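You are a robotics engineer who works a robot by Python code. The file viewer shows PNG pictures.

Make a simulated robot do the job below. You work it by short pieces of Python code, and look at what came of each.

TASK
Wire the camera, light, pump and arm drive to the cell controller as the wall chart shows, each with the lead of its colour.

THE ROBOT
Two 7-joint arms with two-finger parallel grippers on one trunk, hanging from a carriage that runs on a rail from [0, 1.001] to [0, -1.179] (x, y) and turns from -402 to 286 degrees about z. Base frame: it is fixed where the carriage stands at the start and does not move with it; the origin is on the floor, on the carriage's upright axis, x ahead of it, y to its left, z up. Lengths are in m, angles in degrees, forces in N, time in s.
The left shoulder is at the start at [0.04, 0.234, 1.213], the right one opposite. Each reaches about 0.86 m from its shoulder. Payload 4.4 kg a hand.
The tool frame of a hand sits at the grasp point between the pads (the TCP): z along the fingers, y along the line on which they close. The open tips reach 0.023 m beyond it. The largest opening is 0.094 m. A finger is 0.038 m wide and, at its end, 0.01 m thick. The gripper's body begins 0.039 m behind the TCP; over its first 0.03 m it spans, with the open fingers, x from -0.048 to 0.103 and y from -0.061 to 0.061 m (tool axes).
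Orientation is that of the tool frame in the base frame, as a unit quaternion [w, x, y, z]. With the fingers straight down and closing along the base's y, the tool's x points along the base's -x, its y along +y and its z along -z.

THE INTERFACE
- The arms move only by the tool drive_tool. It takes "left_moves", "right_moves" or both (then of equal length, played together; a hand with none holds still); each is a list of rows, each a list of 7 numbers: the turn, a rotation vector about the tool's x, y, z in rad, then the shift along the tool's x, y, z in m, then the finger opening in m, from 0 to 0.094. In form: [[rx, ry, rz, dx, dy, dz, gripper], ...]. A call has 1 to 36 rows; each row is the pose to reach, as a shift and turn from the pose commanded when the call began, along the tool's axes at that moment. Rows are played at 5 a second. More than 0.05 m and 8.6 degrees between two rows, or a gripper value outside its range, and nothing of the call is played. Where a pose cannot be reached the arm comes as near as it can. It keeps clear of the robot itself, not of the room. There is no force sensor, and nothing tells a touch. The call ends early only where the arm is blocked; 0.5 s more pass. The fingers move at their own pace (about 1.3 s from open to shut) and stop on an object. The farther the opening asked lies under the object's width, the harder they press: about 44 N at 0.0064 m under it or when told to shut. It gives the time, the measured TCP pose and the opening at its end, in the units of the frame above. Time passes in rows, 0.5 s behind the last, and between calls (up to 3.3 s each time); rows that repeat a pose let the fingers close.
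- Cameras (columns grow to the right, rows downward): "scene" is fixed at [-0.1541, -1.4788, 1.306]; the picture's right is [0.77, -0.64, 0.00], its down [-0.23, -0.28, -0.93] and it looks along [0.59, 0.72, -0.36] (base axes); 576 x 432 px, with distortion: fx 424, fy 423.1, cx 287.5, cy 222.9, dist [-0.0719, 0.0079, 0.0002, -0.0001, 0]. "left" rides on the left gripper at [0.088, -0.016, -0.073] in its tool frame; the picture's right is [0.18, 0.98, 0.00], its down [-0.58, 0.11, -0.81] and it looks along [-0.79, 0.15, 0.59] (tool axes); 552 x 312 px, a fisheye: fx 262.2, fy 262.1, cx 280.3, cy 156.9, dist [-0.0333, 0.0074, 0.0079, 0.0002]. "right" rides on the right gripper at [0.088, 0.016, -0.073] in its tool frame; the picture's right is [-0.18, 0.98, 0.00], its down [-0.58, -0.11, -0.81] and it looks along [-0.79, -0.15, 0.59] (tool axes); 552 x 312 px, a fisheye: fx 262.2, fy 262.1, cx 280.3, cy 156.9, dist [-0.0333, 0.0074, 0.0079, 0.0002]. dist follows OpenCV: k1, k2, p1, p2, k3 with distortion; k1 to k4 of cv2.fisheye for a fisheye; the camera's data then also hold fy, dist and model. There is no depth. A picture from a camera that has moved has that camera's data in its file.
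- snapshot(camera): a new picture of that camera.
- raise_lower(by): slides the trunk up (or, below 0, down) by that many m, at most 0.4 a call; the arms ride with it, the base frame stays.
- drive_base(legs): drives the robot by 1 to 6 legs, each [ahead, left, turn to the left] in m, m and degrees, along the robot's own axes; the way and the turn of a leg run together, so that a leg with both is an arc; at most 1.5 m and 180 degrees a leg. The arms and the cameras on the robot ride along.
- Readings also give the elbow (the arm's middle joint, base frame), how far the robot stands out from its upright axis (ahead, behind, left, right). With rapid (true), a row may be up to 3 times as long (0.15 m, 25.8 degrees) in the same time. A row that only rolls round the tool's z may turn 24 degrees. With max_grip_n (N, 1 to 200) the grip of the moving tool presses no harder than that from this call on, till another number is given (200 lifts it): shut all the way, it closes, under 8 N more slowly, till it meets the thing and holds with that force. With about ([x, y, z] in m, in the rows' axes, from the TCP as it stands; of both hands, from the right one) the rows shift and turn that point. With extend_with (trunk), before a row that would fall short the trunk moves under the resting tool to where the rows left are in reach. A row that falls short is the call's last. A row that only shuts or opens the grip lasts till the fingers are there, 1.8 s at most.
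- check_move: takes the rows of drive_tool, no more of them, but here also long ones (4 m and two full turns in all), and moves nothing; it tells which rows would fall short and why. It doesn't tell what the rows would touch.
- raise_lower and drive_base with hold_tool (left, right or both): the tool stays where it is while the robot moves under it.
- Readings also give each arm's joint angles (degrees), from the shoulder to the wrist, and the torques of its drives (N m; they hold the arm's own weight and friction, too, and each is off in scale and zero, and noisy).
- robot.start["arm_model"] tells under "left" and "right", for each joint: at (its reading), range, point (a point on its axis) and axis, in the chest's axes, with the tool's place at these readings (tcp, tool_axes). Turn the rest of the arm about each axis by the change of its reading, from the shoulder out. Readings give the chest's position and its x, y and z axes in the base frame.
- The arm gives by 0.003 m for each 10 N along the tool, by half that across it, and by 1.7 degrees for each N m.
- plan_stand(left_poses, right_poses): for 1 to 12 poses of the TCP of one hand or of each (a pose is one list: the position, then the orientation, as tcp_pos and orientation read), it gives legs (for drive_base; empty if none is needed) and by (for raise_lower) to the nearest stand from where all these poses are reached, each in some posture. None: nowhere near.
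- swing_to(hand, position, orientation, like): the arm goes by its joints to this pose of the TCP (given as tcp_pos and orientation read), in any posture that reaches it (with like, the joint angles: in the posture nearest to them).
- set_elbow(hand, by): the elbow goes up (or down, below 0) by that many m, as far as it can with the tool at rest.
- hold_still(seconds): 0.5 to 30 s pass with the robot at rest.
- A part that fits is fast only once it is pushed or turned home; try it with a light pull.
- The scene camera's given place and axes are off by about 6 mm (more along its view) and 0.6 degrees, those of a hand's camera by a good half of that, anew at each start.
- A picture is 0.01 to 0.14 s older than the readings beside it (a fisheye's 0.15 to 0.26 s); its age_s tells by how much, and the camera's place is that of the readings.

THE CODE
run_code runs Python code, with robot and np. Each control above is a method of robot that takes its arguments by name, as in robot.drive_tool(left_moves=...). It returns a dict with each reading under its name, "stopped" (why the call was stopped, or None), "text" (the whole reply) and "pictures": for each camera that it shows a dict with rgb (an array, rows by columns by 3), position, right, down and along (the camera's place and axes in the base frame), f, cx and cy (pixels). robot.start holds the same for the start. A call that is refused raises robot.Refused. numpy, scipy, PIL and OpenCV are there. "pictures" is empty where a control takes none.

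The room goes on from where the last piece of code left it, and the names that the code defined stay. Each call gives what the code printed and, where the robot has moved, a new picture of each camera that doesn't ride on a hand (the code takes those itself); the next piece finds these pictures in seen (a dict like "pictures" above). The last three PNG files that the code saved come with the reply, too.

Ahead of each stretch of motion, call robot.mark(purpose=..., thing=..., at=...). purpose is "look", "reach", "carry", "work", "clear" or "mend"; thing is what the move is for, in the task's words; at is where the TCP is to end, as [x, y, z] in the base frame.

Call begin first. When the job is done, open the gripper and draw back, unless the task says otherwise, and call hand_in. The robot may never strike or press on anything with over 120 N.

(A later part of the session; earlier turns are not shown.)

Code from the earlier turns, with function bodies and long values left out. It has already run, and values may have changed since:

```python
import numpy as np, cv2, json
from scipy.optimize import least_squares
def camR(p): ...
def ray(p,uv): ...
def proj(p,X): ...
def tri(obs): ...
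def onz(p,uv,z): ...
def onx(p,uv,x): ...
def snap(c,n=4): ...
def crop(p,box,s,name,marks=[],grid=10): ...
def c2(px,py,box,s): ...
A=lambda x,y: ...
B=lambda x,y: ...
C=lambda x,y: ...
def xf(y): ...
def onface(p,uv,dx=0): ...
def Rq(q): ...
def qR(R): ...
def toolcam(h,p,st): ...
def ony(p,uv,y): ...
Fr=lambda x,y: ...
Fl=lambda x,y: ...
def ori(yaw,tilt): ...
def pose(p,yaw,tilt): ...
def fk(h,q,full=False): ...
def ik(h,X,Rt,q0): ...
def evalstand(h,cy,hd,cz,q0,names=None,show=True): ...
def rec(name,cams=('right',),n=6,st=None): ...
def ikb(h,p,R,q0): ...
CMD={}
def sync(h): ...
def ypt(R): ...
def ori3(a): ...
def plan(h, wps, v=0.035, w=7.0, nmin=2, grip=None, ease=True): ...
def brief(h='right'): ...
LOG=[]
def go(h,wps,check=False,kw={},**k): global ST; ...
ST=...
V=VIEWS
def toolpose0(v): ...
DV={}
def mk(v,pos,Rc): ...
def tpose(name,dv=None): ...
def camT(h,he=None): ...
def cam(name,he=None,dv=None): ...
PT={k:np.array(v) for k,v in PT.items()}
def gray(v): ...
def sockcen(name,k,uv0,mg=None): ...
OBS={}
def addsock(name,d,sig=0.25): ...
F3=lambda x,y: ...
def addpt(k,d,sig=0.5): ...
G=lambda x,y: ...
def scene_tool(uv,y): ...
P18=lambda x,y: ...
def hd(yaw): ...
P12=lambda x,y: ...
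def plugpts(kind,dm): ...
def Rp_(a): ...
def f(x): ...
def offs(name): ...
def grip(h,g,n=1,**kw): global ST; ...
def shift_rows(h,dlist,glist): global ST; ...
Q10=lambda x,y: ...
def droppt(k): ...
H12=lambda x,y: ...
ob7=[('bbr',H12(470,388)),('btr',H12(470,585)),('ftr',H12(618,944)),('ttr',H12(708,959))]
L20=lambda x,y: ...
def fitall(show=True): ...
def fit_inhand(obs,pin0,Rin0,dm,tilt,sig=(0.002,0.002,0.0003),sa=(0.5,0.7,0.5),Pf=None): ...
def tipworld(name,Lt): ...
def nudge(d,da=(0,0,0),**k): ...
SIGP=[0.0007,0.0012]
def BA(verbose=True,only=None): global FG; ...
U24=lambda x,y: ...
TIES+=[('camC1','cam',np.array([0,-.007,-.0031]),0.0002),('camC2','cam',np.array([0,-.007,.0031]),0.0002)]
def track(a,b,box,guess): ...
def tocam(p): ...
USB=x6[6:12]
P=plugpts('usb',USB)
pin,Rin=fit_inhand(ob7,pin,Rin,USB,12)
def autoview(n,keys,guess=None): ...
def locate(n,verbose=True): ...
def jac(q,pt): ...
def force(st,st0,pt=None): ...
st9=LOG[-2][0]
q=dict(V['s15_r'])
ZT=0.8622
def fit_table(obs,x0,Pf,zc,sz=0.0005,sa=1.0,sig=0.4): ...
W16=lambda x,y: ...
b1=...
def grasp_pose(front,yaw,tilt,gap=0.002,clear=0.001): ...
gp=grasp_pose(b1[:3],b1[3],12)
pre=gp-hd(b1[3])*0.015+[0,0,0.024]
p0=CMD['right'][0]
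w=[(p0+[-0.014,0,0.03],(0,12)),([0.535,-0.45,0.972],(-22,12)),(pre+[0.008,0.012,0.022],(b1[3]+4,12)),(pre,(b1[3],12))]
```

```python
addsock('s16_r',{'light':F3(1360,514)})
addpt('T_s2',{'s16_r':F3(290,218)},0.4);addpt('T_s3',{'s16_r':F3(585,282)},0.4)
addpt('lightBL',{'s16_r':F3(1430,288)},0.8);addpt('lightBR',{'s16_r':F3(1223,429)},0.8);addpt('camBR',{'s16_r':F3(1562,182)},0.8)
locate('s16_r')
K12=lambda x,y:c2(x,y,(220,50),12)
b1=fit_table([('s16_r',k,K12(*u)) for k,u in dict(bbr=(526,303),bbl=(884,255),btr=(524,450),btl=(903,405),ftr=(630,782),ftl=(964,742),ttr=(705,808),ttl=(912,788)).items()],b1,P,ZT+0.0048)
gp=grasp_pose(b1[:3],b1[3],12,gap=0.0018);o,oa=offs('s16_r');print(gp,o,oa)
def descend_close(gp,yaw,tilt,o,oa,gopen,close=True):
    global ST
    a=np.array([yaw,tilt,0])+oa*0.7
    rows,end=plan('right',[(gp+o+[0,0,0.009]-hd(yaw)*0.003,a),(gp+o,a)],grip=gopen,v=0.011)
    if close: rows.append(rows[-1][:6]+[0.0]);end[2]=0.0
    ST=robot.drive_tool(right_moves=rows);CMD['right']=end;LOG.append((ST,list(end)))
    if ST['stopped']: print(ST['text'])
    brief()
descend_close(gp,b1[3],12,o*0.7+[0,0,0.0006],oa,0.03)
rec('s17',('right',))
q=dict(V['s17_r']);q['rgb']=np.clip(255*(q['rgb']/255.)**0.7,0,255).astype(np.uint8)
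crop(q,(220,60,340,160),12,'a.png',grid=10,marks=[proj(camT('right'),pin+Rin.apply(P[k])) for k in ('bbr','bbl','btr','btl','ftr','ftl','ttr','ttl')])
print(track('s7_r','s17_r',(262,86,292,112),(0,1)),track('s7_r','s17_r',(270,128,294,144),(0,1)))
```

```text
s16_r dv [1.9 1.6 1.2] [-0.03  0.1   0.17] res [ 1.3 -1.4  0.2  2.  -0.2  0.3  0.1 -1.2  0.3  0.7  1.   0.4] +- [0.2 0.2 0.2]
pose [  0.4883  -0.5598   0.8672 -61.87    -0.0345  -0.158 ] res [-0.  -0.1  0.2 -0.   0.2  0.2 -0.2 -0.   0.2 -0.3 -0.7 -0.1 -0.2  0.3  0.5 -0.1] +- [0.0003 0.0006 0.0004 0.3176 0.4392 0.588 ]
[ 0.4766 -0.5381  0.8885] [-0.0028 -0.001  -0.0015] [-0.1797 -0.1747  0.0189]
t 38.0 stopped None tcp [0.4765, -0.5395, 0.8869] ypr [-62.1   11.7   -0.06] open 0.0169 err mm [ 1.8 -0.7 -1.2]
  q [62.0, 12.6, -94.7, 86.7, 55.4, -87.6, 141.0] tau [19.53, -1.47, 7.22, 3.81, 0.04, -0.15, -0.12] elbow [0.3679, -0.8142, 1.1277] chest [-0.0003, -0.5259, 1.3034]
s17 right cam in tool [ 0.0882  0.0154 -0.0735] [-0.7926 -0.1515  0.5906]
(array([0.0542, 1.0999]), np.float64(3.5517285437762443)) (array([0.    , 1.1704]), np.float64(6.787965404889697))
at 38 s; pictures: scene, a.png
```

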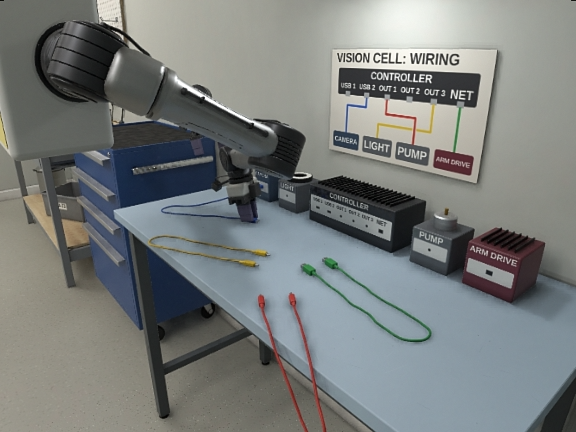

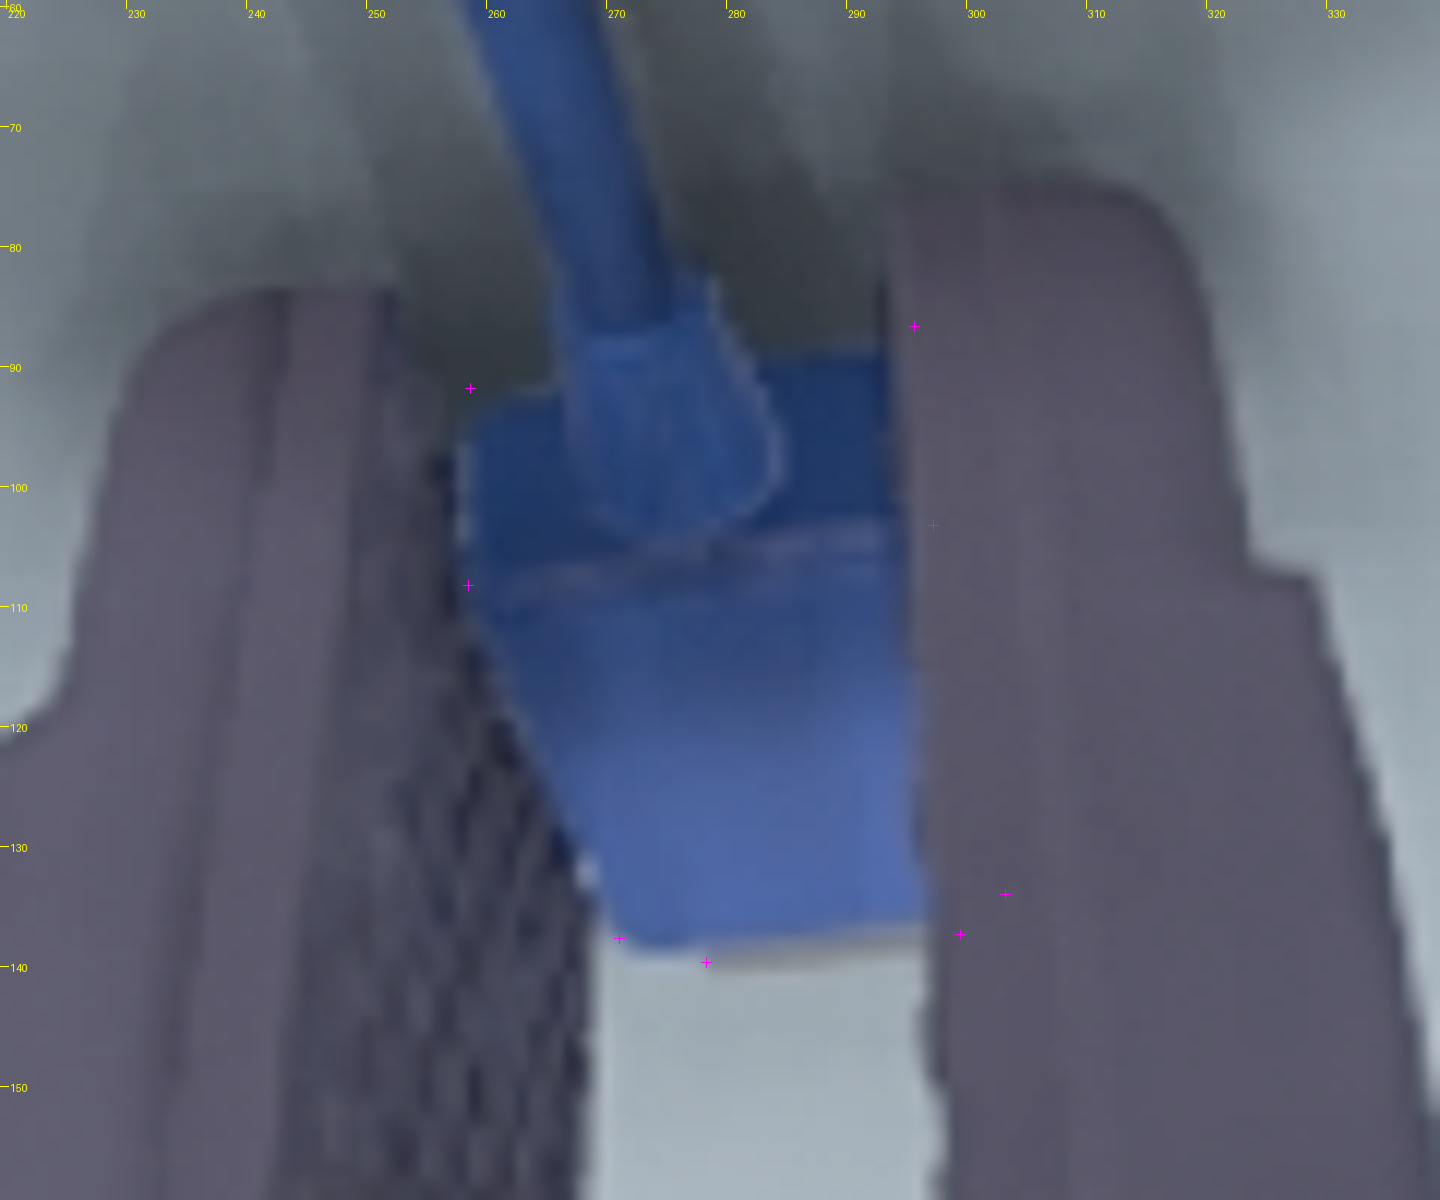

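```python
pinA,RinA=pin.copy(),Rin
pin=pinA+ori(0,12).inv().apply([0.0006,0,0.0003])
def tcp_for(sock,Lt,dist,a):
    R=ori3(list(a)+[0]*(3-len(a)));return np.array(sock)-[dist,0,0]-R.apply(pin+Rin.apply([Lt,0,0]))
tg=tcp_for(PT['usb2'],USB[3],0.013,(0.3,12))-[0.001,0.0005,0];print(tg)
robot.mark(purpose='carry',thing='blue lead, plug into USB 2',at=[float(x) for x in tg+[0.021,0,0]])
p0=CMD['right'][0]
go('right',[(p0+[0.006,-0.012,0.024],(-58,12)),([0.52,-0.65,0.932],(-25,12)),(tg-[0.022,-0.002,0],(-1,12)),(tg,(0.3,12))],v=0.028,w=7)
stf=ST
rec('s18',('right','left'))
crop(V['s18_r'],(0,0,552,312),3,'a.png',grid=50)
crop(V['s18_r'],(255,120,315,170),24,'b.png',grid=5,marks=[proj(camT('right'),pin+Rin.apply(P[k])) for k in ('ttl','ttr')]+[proj(cam('s18_r'),PT['usb2']+[0,a*.0071,b*.003]) for a in(-1,1) for b in (-1,1)])
print(track('s17_r','s18_r',(262,94,292,112),(0,0)))
```

```text
[ 0.5757 -0.7202  0.93  ]
t 41.0 stopped None tcp [0.5764, -0.7198, 0.9299] ypr [ 0.01 12.06 -0.12] open 0.0169 err mm [ 0.7  0.4 -0.1]
  q [73.1, 35.4, -99.9, 87.7, 65.2, -63.8, 60.0] tau [21.04, 1.91, 7.94, 2.23, -0.11, 0.05, -0.08] elbow [0.3454, -0.9546, 1.2051] chest [-0.0004, -0.5267, 1.3045]
s18 right cam in tool [ 0.087   0.0166 -0.0715] [-0.7906 -0.1478  0.5943]
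s18 left cam in tool [ 0.0886 -0.0156 -0.0721] [-0.7929  0.1489  0.5908]
(array([-0.5719,  0.3678]), np.float64(7.242305507692478))
at 41 s; pictures: scene, a.png, b.png
```

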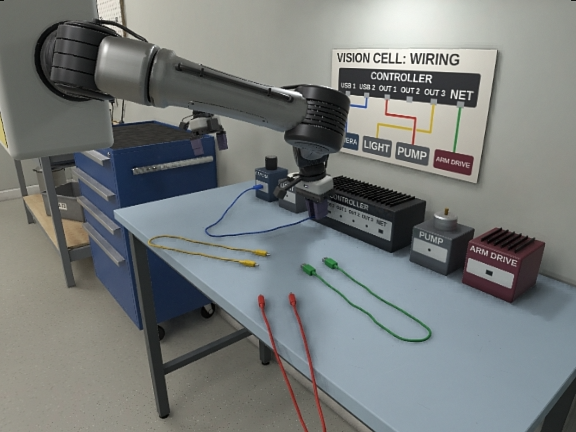

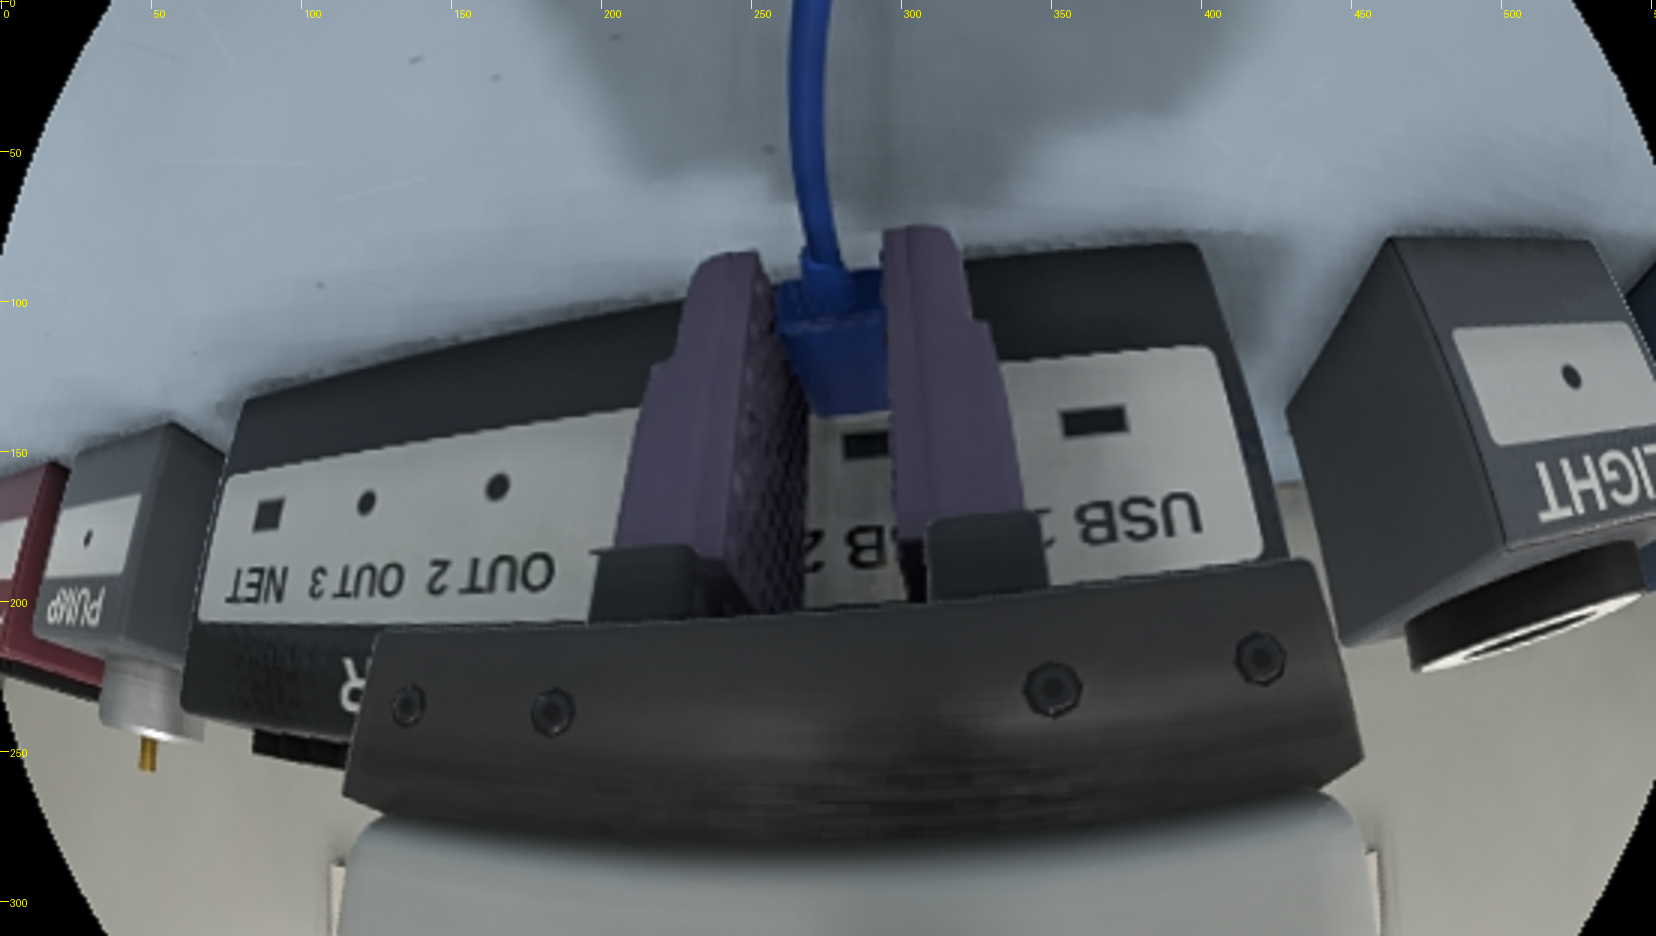

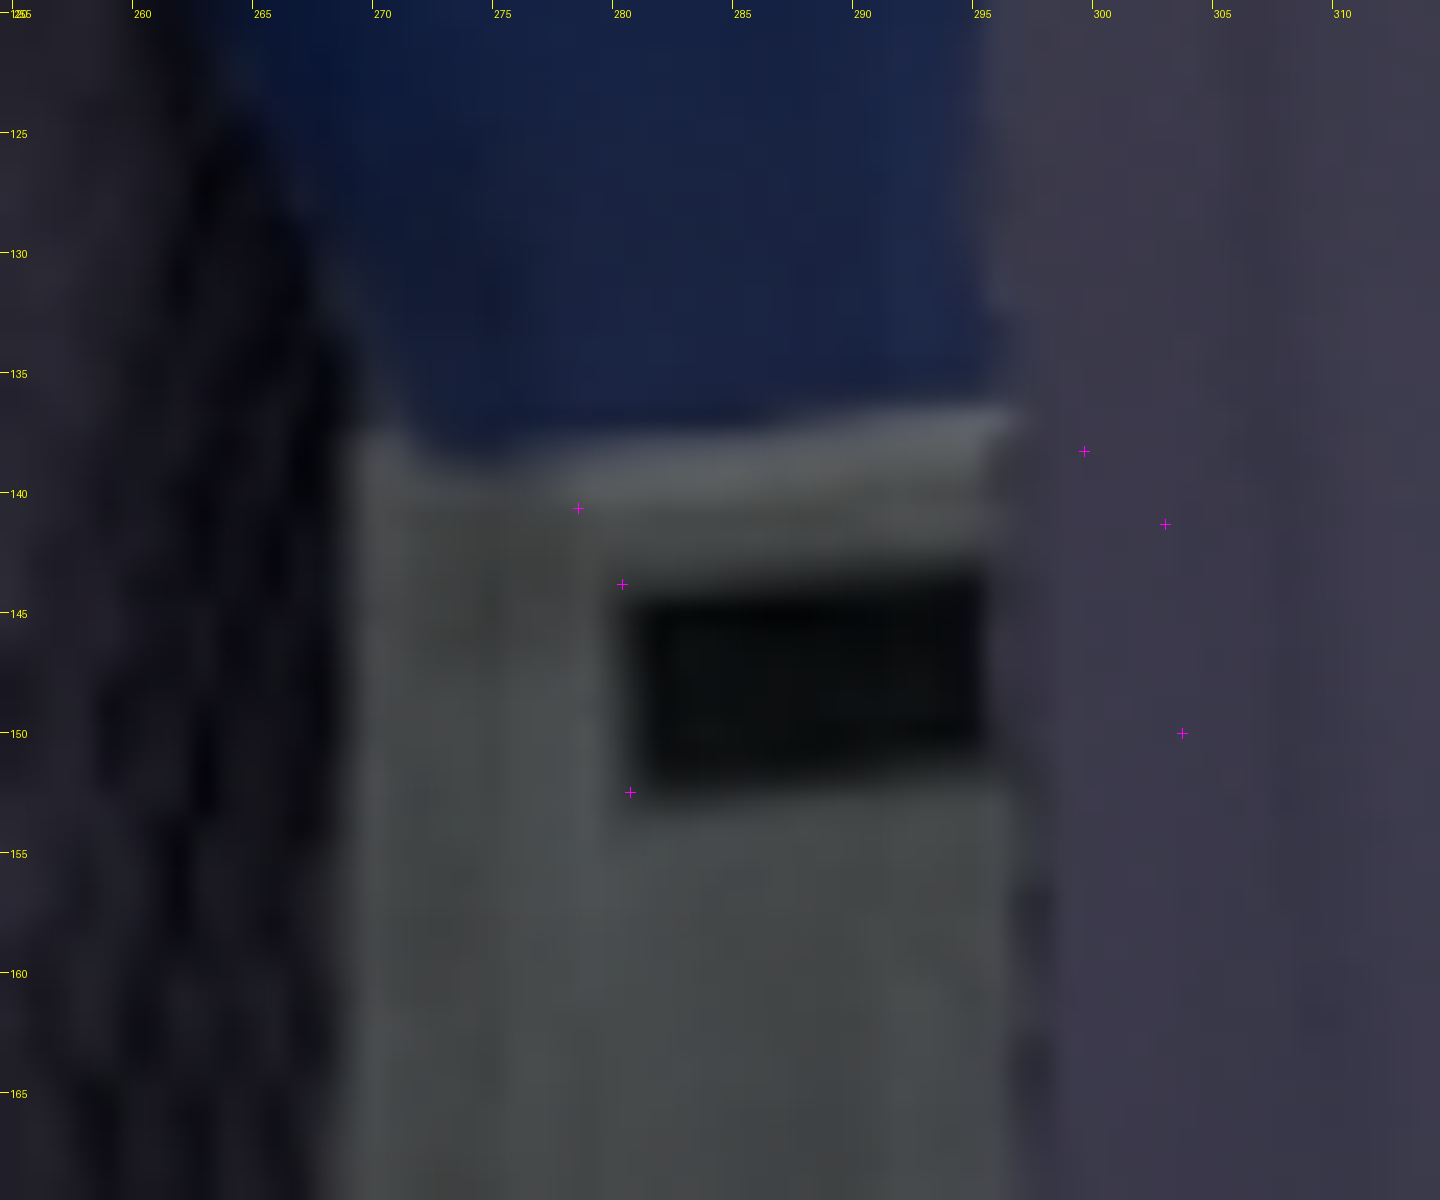

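```python
addsock('s18_r',{'usb1':F3(1094,421),'out2':F3(498,487),'out3':F3(367,502),'net':F3(269,514),'pump':F3(88,538),'light':F3(1571,376)},0.2)
Z24=lambda x,y:c2(x,y,(255,120),24)
PT['usb2C1']=PT['usb2']+[0,-.007,-.003];PT['usb2C2']=PT['usb2']+[0,-.007,.003]
addpt('usb2C1',{'s18_r':Z24(620,596)},0.25);addpt('usb2C2',{'s18_r':Z24(632,818)},0.25)
TIES+=[('usb2C1','usb2',np.array([0,-.007,-.0031]),0.00015),('usb2C2','usb2',np.array([0,-.007,.0031]),0.00015)]
ks=['usb1','usb2','out1','out2','out3','net']
for a,b in zip(ks[1:],ks[:-1]): TIES.append((a,b,np.array([0,-0.045,0]),np.array([0.00015,0.0001,0.00007])))
for a,b in (('cam','light'),('light','usb1'),('pump','net'),('drive','pump')): TIES.append((a,b,np.zeros(3),np.array([0.0004,1,0.0002])))
addpt('T_s4',{'s18_r':F3(769,149)},0.4);addpt('ctrlBL',{'s18_r':F3(1200,240)},0.8);addpt('lightBR',{'s18_r':F3(1389,237)},0.8);addpt('lightBL',{'s18_r':F3(1592,239)},0.8)
for n in ('s10_r','s11_r','s12_r','s13_r','s14_r'):
    for k in [k for k in OBS if k[0]==n]: del OBS[k]
D=BA(only=ks+['cam','light','pump','drive','T_s1','T_s2','T_s3','T_s4','T_s5']);print(D['s18_r'],DV['s18_r'])
x6,t6,R6=fitall();USB=x6[6:12];P=plugpts('usb',USB)
pinA,RinA=fit_inhand(ob7,R6.inv().apply(x6[:3]-t6),R6.inv()*Rp_(x6[3:6]),USB,12)
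pin=pinA+ori(0,12).inv().apply([0.0006,0,0.0003]);Rin=RinA
tip,ang=tipworld('s18_r',USB[3]);print('tip',tip,ang,'diff mm',(PT['usb2']-tip)*1000)
```

```text
cost 186.0 dof 290
right [-1.3 -0.2  1.4] [ 0.06 -0.16 -0.36] +- [0.4 0.2 0.8] [0.05 0.07 0.05]
left [ 4.4 -0.6 -0.1] [ 0.26 -0.12 -0.43] +- [0.5 0.3 0.8] [0.08 0.09 0.08]
scene [ -8.4 -13.8   2.1] [-0.41  0.03  0.24] +- [4.  1.8 3.7] [0.09 0.23 0.16]
FG [ 0.0184  0.022  -0.0304  0.0015]
T_s1 [ 0.3491 -0.4979  0.862 ] [0.8 1.  1.1]
T_s2 [ 0.3605 -0.5564  0.8608] [0.7 0.8 1.1]
T_s3 [ 0.4285 -0.5673  0.8618] [0.5 0.8 1.1]
T_s4 [ 0.5803 -0.7327  0.8614] [0.6 0.5 1. ]
T_s5 [ 0.5396 -0.357   0.8613] [0.5 0.5 0.9]
cam [ 0.6199 -0.4073  0.9099] [0.4 0.4 0.8]
drive [ 0.6201 -1.1777  0.9098] [0.7 0.8 0.9]
light [ 0.62   -0.5373  0.9099] [0.4 0.4 0.8]
net [ 0.6202 -0.8996  0.9098] [0.5 0.5 0.8]
out1 [ 0.6202 -0.7646  0.9098] [0.4 0.4 0.8]
out2 [ 0.6202 -0.8096  0.9098] [0.4 0.4 0.8]
out3 [ 0.6202 -0.8546  0.9098] [0.5 0.5 0.8]
pump [ 0.6201 -1.0375  0.9098] [0.6 0.7 0.8]
usb1 [ 0.6202 -0.6747  0.9098] [0.4 0.4 0.8]
usb2 [ 0.6202 -0.7196  0.9098] [0.4 0.4 0.8]
{'usb1': [0.1, 0.0], 'out2': [0.0, -0.0], 'out3': [0.0, 0.0], 'net': [0.0, 0.0], 'pump': [0.0, -0.0], 'light': [0.0, -0.1], 'usb2C1': [-0.1, 0.0], 'usb2C2': [-0.2, -0.1], 'T_s4': [-0.0, -0.2], 'ctrlBL': [-0.4, 0.7], 'lightBR': [-0.1, 0.1], 'lightBL': [0.3, 0.7]} [-0.0002 -0.0003 -0.0005  0.0002 -0.      0.0005]
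[  0.5532  -0.5754   0.8668 -69.295   -0.188    0.1285   0.0284   0.0176   0.0096   0.008    0.0122   0.0045  -0.0011  -0.0001   0.0001   0.
   0.       0.    ] 29.020552206391386
plug in tool (s6), level frame [ 0.0079 -0.0211 -0.0212] [ 0.0225 -0.0002 -0.0212] [-68.9439  12.0056   0.0704]
in hand (level frame) [ 0.0233  0.0004 -0.0211] [-0.3  -0.21 -0.04] res [ 0.1  0.  -0.1  0.1  0.1 -0.5 -0.1  0.3]
tip [ 0.6088 -0.7195  0.9079] [-0.2739 -0.2    -0.1605] diff mm [11.4689 -0.0922  1.909 ]
at 41 s; pictures: none, as the robot has not moved
```

```python
pinB=pin.copy();pin=pinA
for n in ('s10_r','s11_r','s12_r','s13_r','s14_r'):
    autoview(n,['light','usb1','usb2','out1']);SIGP[0]=0.002;locate(n,False);SIGP[0]=0.0007
    tip,ang=tipworld(n,USB[3]);print(n,'diff mm',(PT['cam']-tip)*1000,np.round(DV[n][:3]*1000,1))
    for k in [k for k in OBS if k[0]==n]: del OBS[k]
pin=pinB
for n in ('s4_r','s5_r','s6_r','s8_r','s9_r','s16_r','s18_r'): print(n,np.round(DV[n][:3]*1000,1),np.round(np.degrees(DV[n][3:]),2))
for n in ('s6_r','s7_r','s17_r'): print(n,tpose(n)[0])
```

```text
s10_r diff mm [-1.9253  0.4932  0.2825] [ 0.6  0.2 -0.4]
s11_r diff mm [-5.627   0.4876  0.3987] [ 0.2 -0.5  0. ]
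s12_r diff mm [-8.2005  0.4707  0.648 ] [ 2.4 -0.5 -0.2]
s13_r diff mm [-7.1188 -0.4678 -0.2912] [1.3 0.2 0.7]
s14_r diff mm [-6.8603 -0.6959 -0.5663] [1.3 0.1 0.7]
s4_r [ 0.3  0.7 -0.7] [0.   0.01 0.09]
s5_r [-0.2 -0.6 -0.3] [-0.   -0.07 -0.04]
s6_r [-1.1 -0.2  0. ] [ 0. -0.  0.]
s8_r [-0.4 -1.7  0.1] [ 0.01 -0.01 -0.25]
s9_r [-2.4  0.2 -0.3] [-0.02  0.01 -0.03]
s16_r [1.3 1.3 1. ] [-0.02  0.05  0.1 ]
s18_r [-0.2 -0.3 -0.5] [ 0.01 -0.    0.03]
s6_r [ 0.5453 -0.5543  0.888 ]
s7_r [ 0.5454 -0.5524  0.8882]
s17_r [ 0.4761 -0.5395  0.8872]
at 41 s; pictures: none, as the robot has not moved
```

```python
robot.mark(purpose='work',thing='blue lead, plug into USB 2',at=[float(x) for x in CMD['right'][0]+[0.0195,0,0.0017]])
def status(n,sock,Lt,keys,ref=None,box=(262,94,292,112)):
    rec(n,('right',),n=4);n=n+'_r'
    autoview(n,keys);SIGP[0]=0.002;locate(n);SIGP[0]=0.0007
    for k in [k for k in OBS if k[0]==n]: del OBS[k]
    tip,ang=tipworld(n,Lt);d=(PT[sock]-tip)*1000;print('socket - tip mm',np.round(d,2),'plug angles',np.round(ang,2))
    if ref: print('slip px',track(ref,n,box,(0,0)))
    return d
def bright(v,g=0.6):
    q=dict(v);q['rgb']=np.clip(255*(q['rgb']/255.)**g,0,255).astype(np.uint8);return q
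shift_rows('right',[[0.003,0,0.001],[0.007,0,0.0017],[0.010,0,0.0017],[0.013,0,0.0017],[0.016,0,0.0017]],[0]*5)
force(ST,stf)
d=status('s19','usb2',USB[3],['usb1','out2','out3','net','light'],'s18_r')
crop(bright(V['s19_r']),(220,60,360,200),10,'b.png',grid=10)
```

```text
t 42.4 stopped None tcp [0.5889, -0.7223, 0.9308] ypr [ 0.02 11.71 -0.23] open 0.0169 err mm [-2.8 -2.1 -0.9]
  q [73.2, 34.1, -99.2, 84.2, 66.9, -63.9, 57.3] tau [23.93, 1.46, 9.34, 0.2, -0.79, 0.79, -0.16] elbow [0.352, -0.9461, 1.2077] chest [-0.0002, -0.5259, 1.3047]
force on the thing [ 6.7  0.7 -0.5] resid [ 0.52 -0.29 -0.09 -0.57  0.16  0.   -0.07]
s19 right cam in tool [ 0.0863  0.018  -0.0728] [-0.7927 -0.1492  0.591 ]
s19_r dv [ 0.1  1.7 -0.6] [ 0.03  0.   -0.01] res [ 0.1  0.1 -0.  -0.  -0.1 -0.2  0.1 -0.2  0.   0.1] +- [0.1 0.1 0.1]
socket - tip mm [-1.49 -0.2   0.45] plug angles [-0.37  0.04 -0.25]
slip px (array([ 0.0516, -0.428 ]), np.float64(3.365965624574552))
at 42 s; pictures: scene, b.png
```

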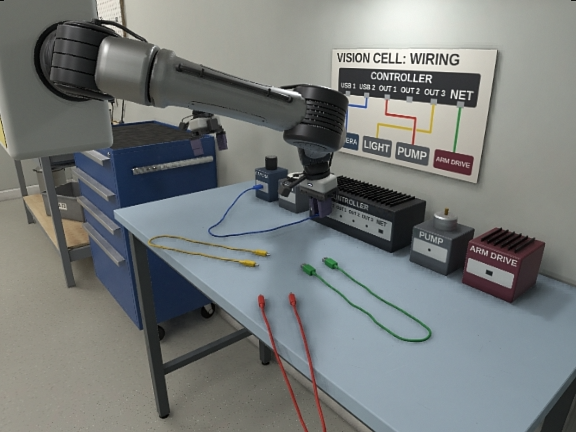

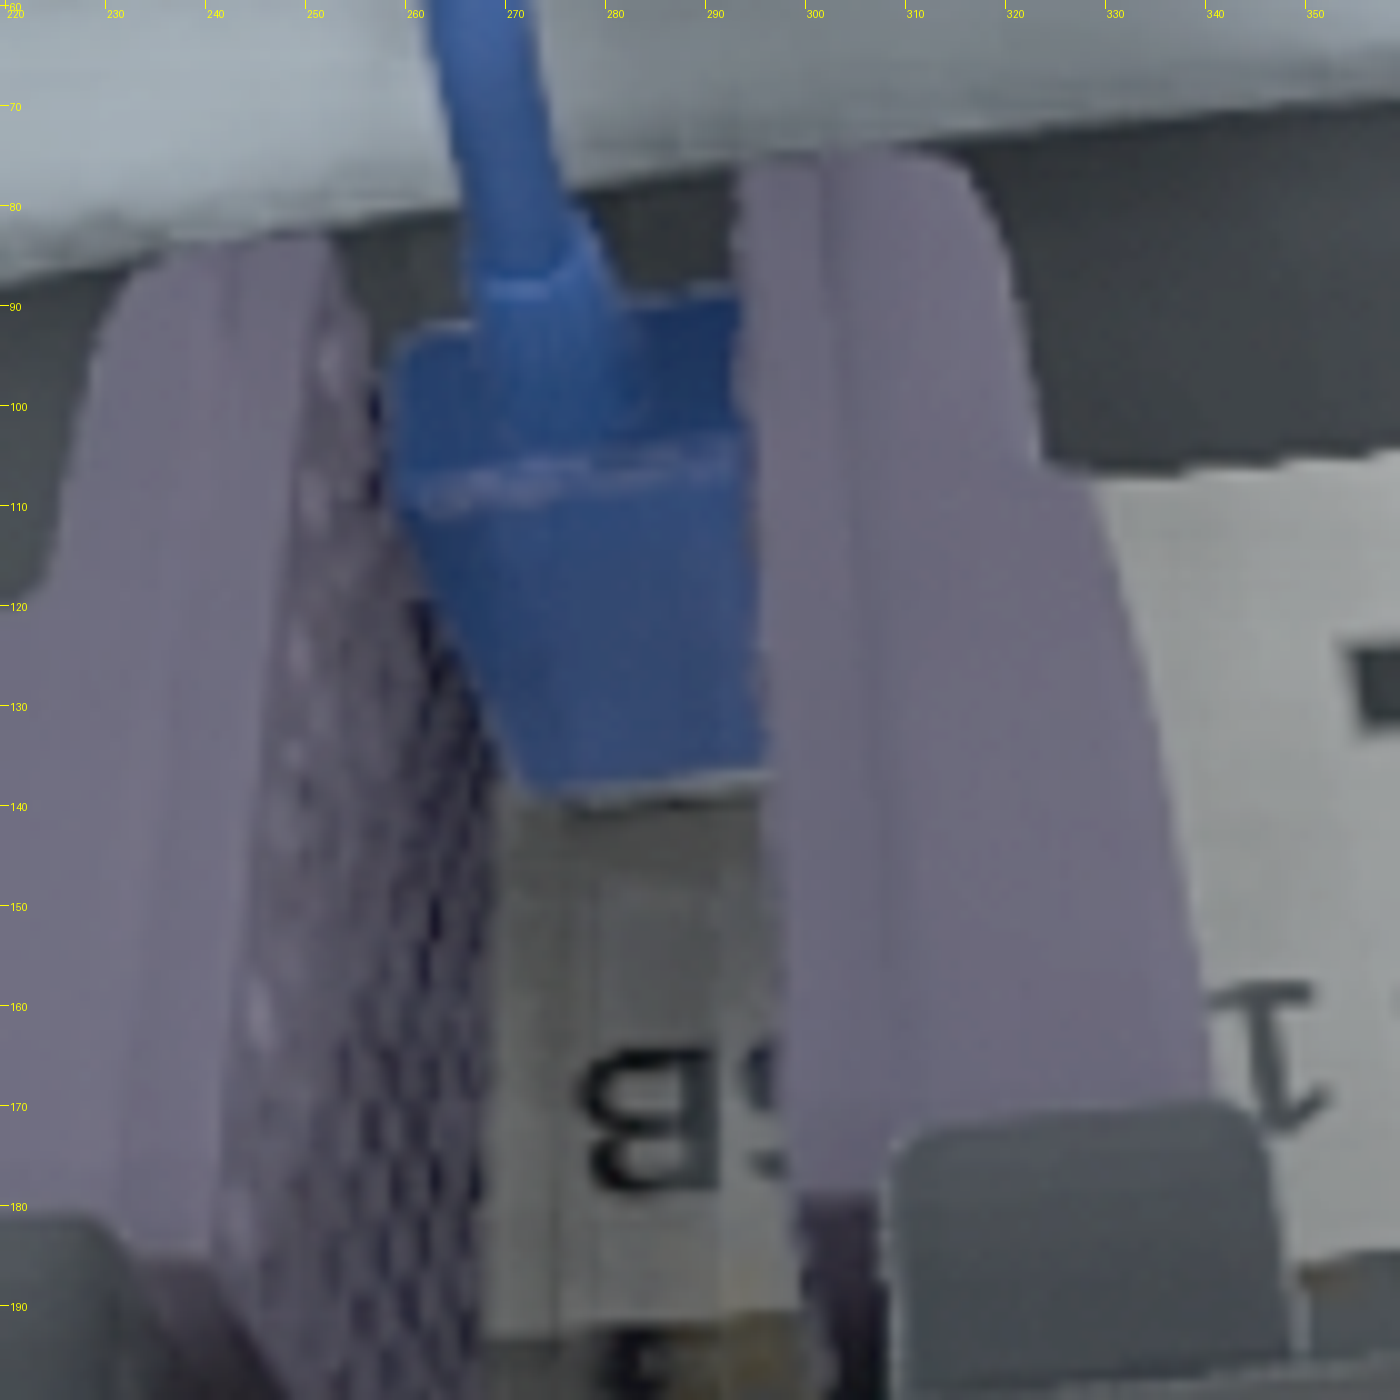

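```python
shift_rows('right',[[0.004,0,0.0003],[0.008,0,0.0006],[0.012,0,0.0009],[0.0145,0,0.001]],[0]*4)
force(ST,stf)
d=status('s20','usb2',USB[3],['usb1','out2','out3','net','light'],'s19_r')
crop(bright(V['s20_r']),(220,60,360,200),10,'b.png',grid=10)
```

```text
t 43.3 stopped None tcp [0.5962, -0.7199, 0.9315] ypr [ 0.13 10.78 -0.13] open 0.0169 err mm [-10.    0.3  -1.2]
  q [73.4, 33.0, -98.6, 81.7, 68.4, -64.3, 55.2] tau [27.84, 1.99, 11.25, -4.07, -2.8, 2.45, -0.19] elbow [0.3544, -0.9409, 1.2064] chest [-0.0031, -0.5274, 1.304]
force on the thing [23.8  0.9 -5.5] resid [ 0.68 -0.34 -0.24 -0.65  0.18  0.   -0.1 ]
s20 right cam in tool [ 0.0884  0.0167 -0.0723] [-0.7928 -0.1489  0.591 ]
s20_r dv [ 0.6  0.1 -0.4] [-0.02 -0.   -0.04] res [ 0.4  0.1  0.1 -0.  -0.2  0.  -0.3 -0.1 -0.5 -0. ] +- [0.1 0.1 0.1]
socket - tip mm [-7.96 -0.4   0.56] plug angles [-0.24  0.97 -0.26]
slip px (array([0.0016, 0.0515]), np.float64(1.5726111467401762))
at 43 s; pictures: scene, b.png
```

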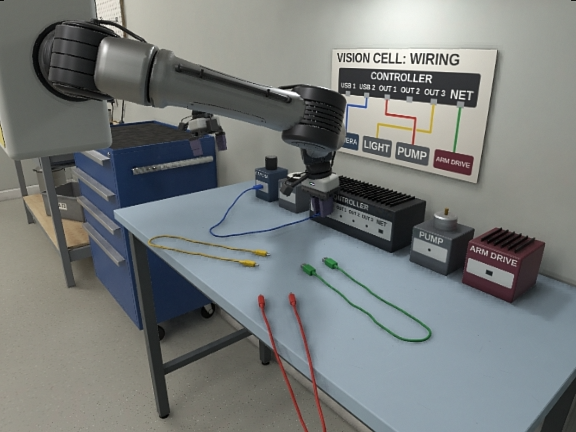

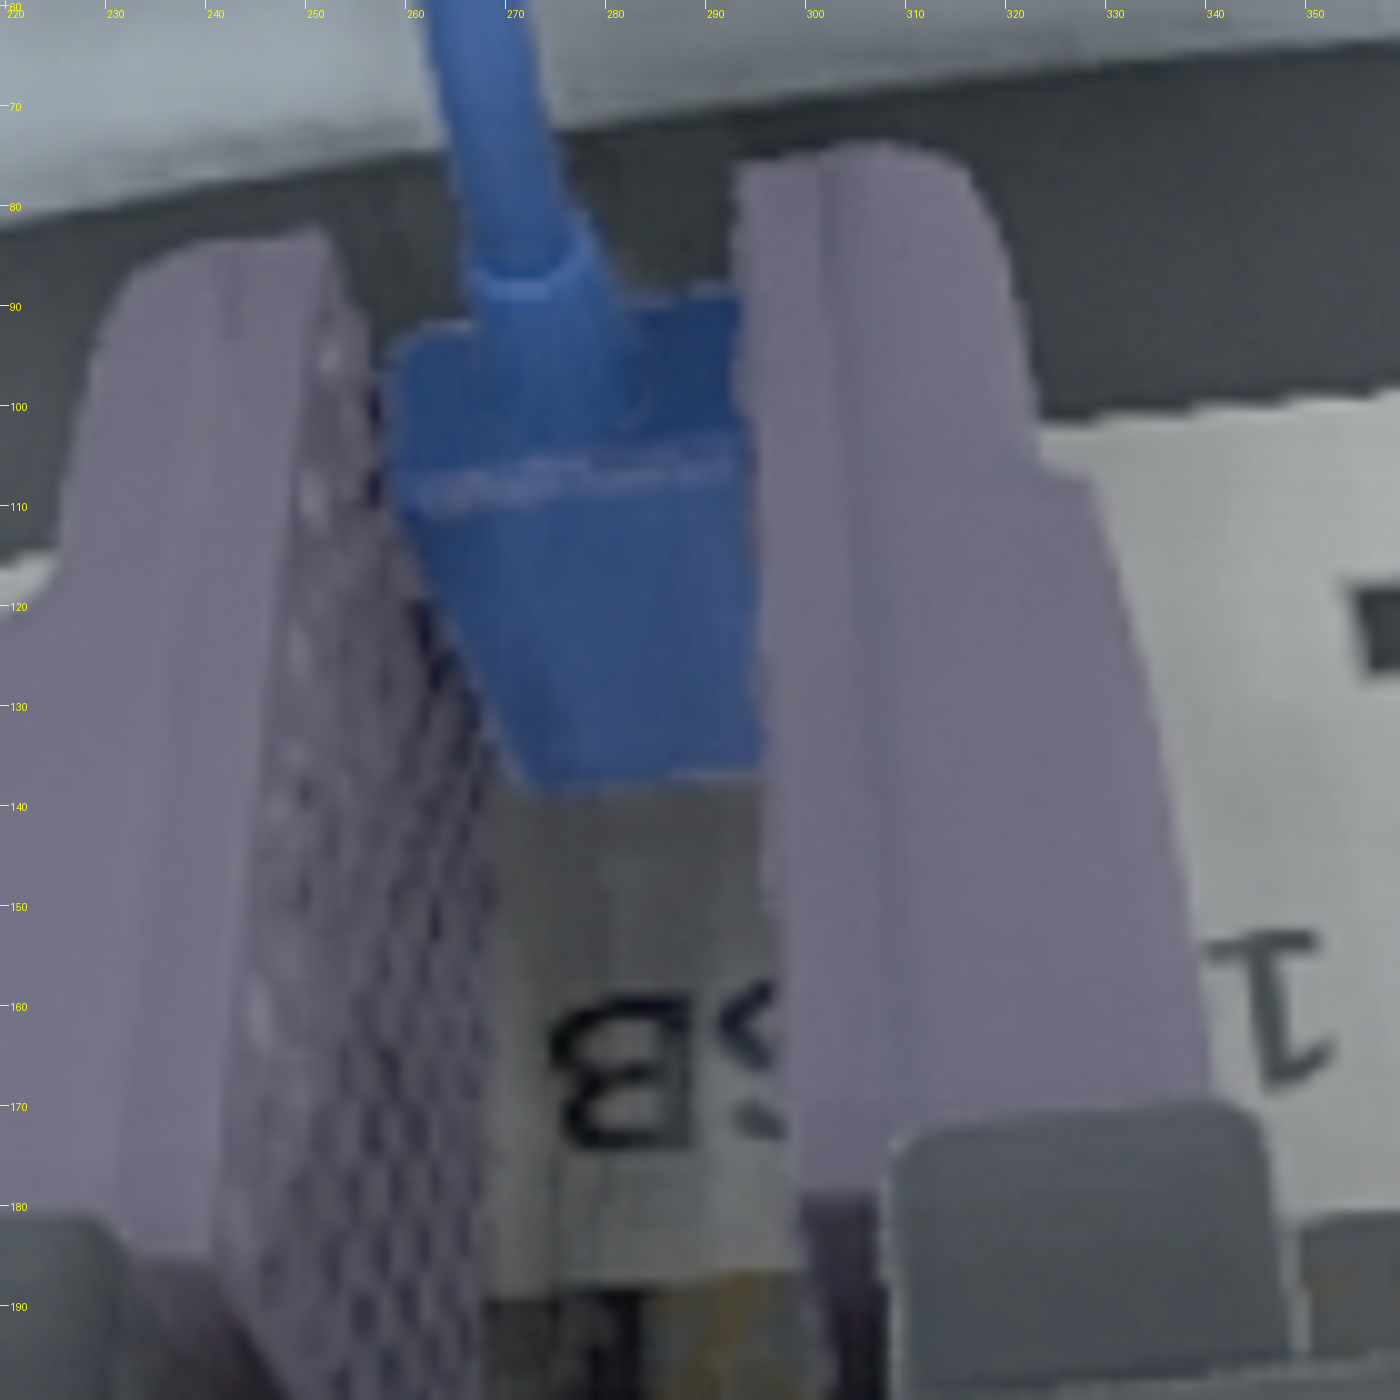

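```python
shift_rows('right',[[-0.005,0,-0.0004],[-0.010,0,-0.0008],[-0.0125,0,-0.001]],[0]*3)
force(ST,stf)
d=status('s21','usb2',USB[3],['usb1','out2','out3','net','light'],'s20_r')
print('plate px',track('s20_r','s21_r',(345,110,385,135),(0,0)),track('s20_r','s21_r',(272,155,292,178),(0,0)))
rec('s21',('scene',))
crop(V['s21_s'],(280,240,450,360),9,'a.png',grid=10)
```

```text
t 44.2 stopped None tcp [0.5958, -0.7199, 0.931] ypr [ 0.14 11.71 -0.24] open 0.0169 err mm [ 2.1  0.3 -0.7]
  q [73.8, 33.6, -100.1, 83.2, 67.6, -63.1, 57.0] tau [22.66, 2.08, 9.07, 2.04, -0.16, 0.27, -0.19] elbow [0.3523, -0.9414, 1.2076] chest [0.0003, -0.5252, 1.305]
force on the thing [0.6 0.3 2.2] resid [ 0.07  0.38  0.13 -0.24  0.1   0.04 -0.1 ]
s21 right cam in tool [ 0.0872  0.0164 -0.0718] [-0.7935 -0.1485  0.5901]
s21_r dv [ 0.   0.2 -0.2] [ 0.    0.   -0.06] res [ 0.5  0.2  0.1 -0.1 -0.2 -0.1 -0.4 -0.2 -0.6  0.1] +- [0.1 0.1 0.1]
socket - tip mm [-7.97 -0.39  0.42] plug angles [-0.31 -0.   -0.26]
slip px (array([0.0159, 0.0724]), np.float64(1.8294376567411903))
plate px (array([-0.0082, -0.0795]), np.float64(1.3189939490089992)) (array([0.078 , 0.1074]), np.float64(2.137477348392298))
at 44 s; pictures: scene, a.png
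```

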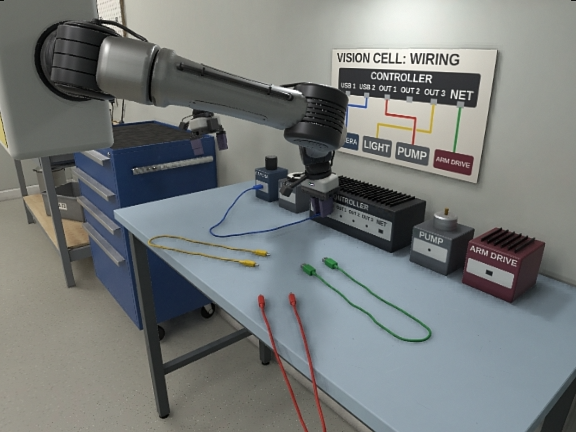

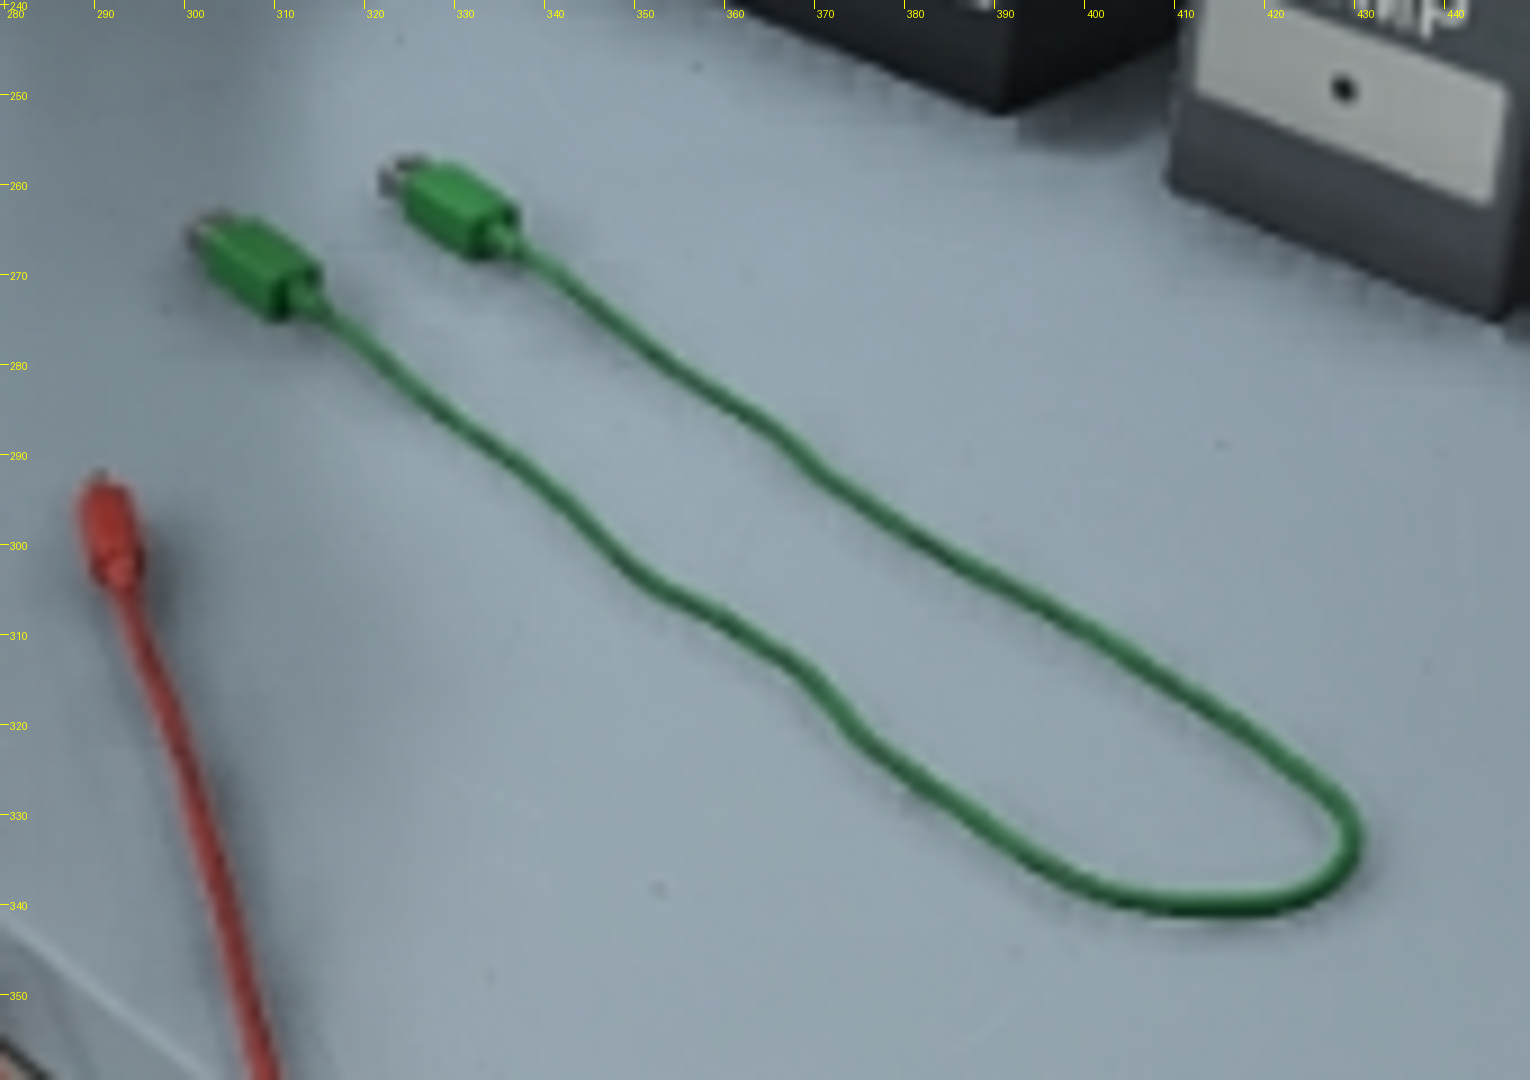

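```python
shift_rows('right',[[-0.0022,0,-0.0003]],[0])
force(ST,stf)
d=status('s22','usb2',USB[3],['usb1','out2','out3','net','light'],'s21_r')
if d[0]<-7.3:
    robot.mark(purpose='clear',thing='blue lead, plug in USB 2',at=[0.575,-0.722,0.965])
    grip('right',0.03)
    rec('s23',('right',));autoview('s23_r',['usb1','out2','out3','net','light']);locate('s23_r')
    crop(bright(V['s23_r']),(220,60,360,200),10,'b.png',grid=10,marks=[proj(cam('s23_r'),PT['usb2']+P[k]) for k in ('bbr','bbl','btr','btl','ftr','ftl')])
G9=lambda x,y:c2(x,y,(280,240),9)
cs=cam('s0_s')
for nm,l in (('g2',[(412,178),(456,160),(521,205),(474,222)]),('g1',[(212,236),(257,216),(322,263),(275,283)])):
    X=np.array([onz(cs,G9(*u),ZT+0.014) for u in l]);print(nm,X,(X[0]+X[1])/2);d=X[0]+X[1]-X[2]-X[3];print(np.degrees(np.arctan2(d[1],d[0])))
c0=cam('s0_r');print([onz(c0,B(*u),ZT+0.01) for u in [(495,470),(495,510),(430,470),(430,511),(527,489)]])
```

```text
t 44.5 stopped None tcp [0.5957, -0.7199, 0.931] ypr [ 0.   11.93  0.  ] open 0.0169 err mm [ 4.2  0.3 -0.4]
  q [73.7, 33.7, -100.1, 83.4, 67.2, -63.0, 57.2] tau [22.15, 1.57, 8.49, 3.75, 0.42, -0.21, -0.09] elbow [0.3532, -0.9442, 1.2085] chest [0.0008, -0.5251, 1.3051]
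force on the thing [-5.1  0.3  5.1] resid [ 0.19  0.12 -0.13 -0.07  0.04  0.03 -0.  ]
s22 right cam in tool [ 0.0879  0.0164 -0.0717] [-0.7937 -0.1489  0.59  ]
s22_r dv [ 0.3  0.3 -0.2] [-0.09 -0.    0.02] res [ 0.3 -0.1  0.1  0.2 -0.1  0.3 -0.1  0.2 -0.4 -0.6] +- [0.1 0.1 0.1]
socket - tip mm [-7.98 -0.43  0.38] plug angles [-0.29 -0.22 -0.19]
slip px (array([ 0.2839, -0.0785]), np.float64(2.1170828937923702))
t 45.5 stopped None tcp [0.5921, -0.7207, 0.932] ypr [ 0.48 12.06 -0.17] open 0.0299 err mm [ 0.6 -0.5  0.6]
  q [73.8, 34.1, -100.1, 84.2, 67.0, -63.0, 57.1] tau [21.09, 1.63, 7.74, 1.5, 0.05, 0.08, -0.15] elbow [0.3535, -0.9476, 1.2077] chest [0.0004, -0.5252, 1.3052]
s23 right cam in tool [ 0.0879  0.0169 -0.0713] [-0.7932 -0.1489  0.5906]
s23_r dv [0.8 0.9 0.4] [-0.01 -0.   -0.08] res [ 1.6 -0.  -1.2  0.3 -0.1 -0.1  0.6 -0.3 -1.5  0.3] +- [0.1 0.1 0.1]
g2 [[ 0.4548 -0.8789  0.8762]
 [ 0.4707 -0.8785  0.8762]
 [ 0.4654 -0.9069  0.8762]
 [ 0.4497 -0.9061  0.8762]] [ 0.4628 -0.8787  0.8762]
79.40749672134908
g1 [[ 0.3944 -0.8709  0.8762]
 [ 0.4102 -0.8698  0.8762]
 [ 0.4058 -0.8983  0.8762]
 [ 0.39   -0.8987  0.8762]] [ 0.4023 -0.8704  0.8762]
81.04913326928006
[array([ 0.4462, -0.8671,  0.8722]), array([ 0.4743, -0.8787,  0.8722]), array([ 0.441 , -0.8957,  0.8722]), array([ 0.4699, -0.9088,  0.8722]), array([ 0.4617, -0.8583,  0.8722])]
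at 46 s; pictures: scene, b.png
```

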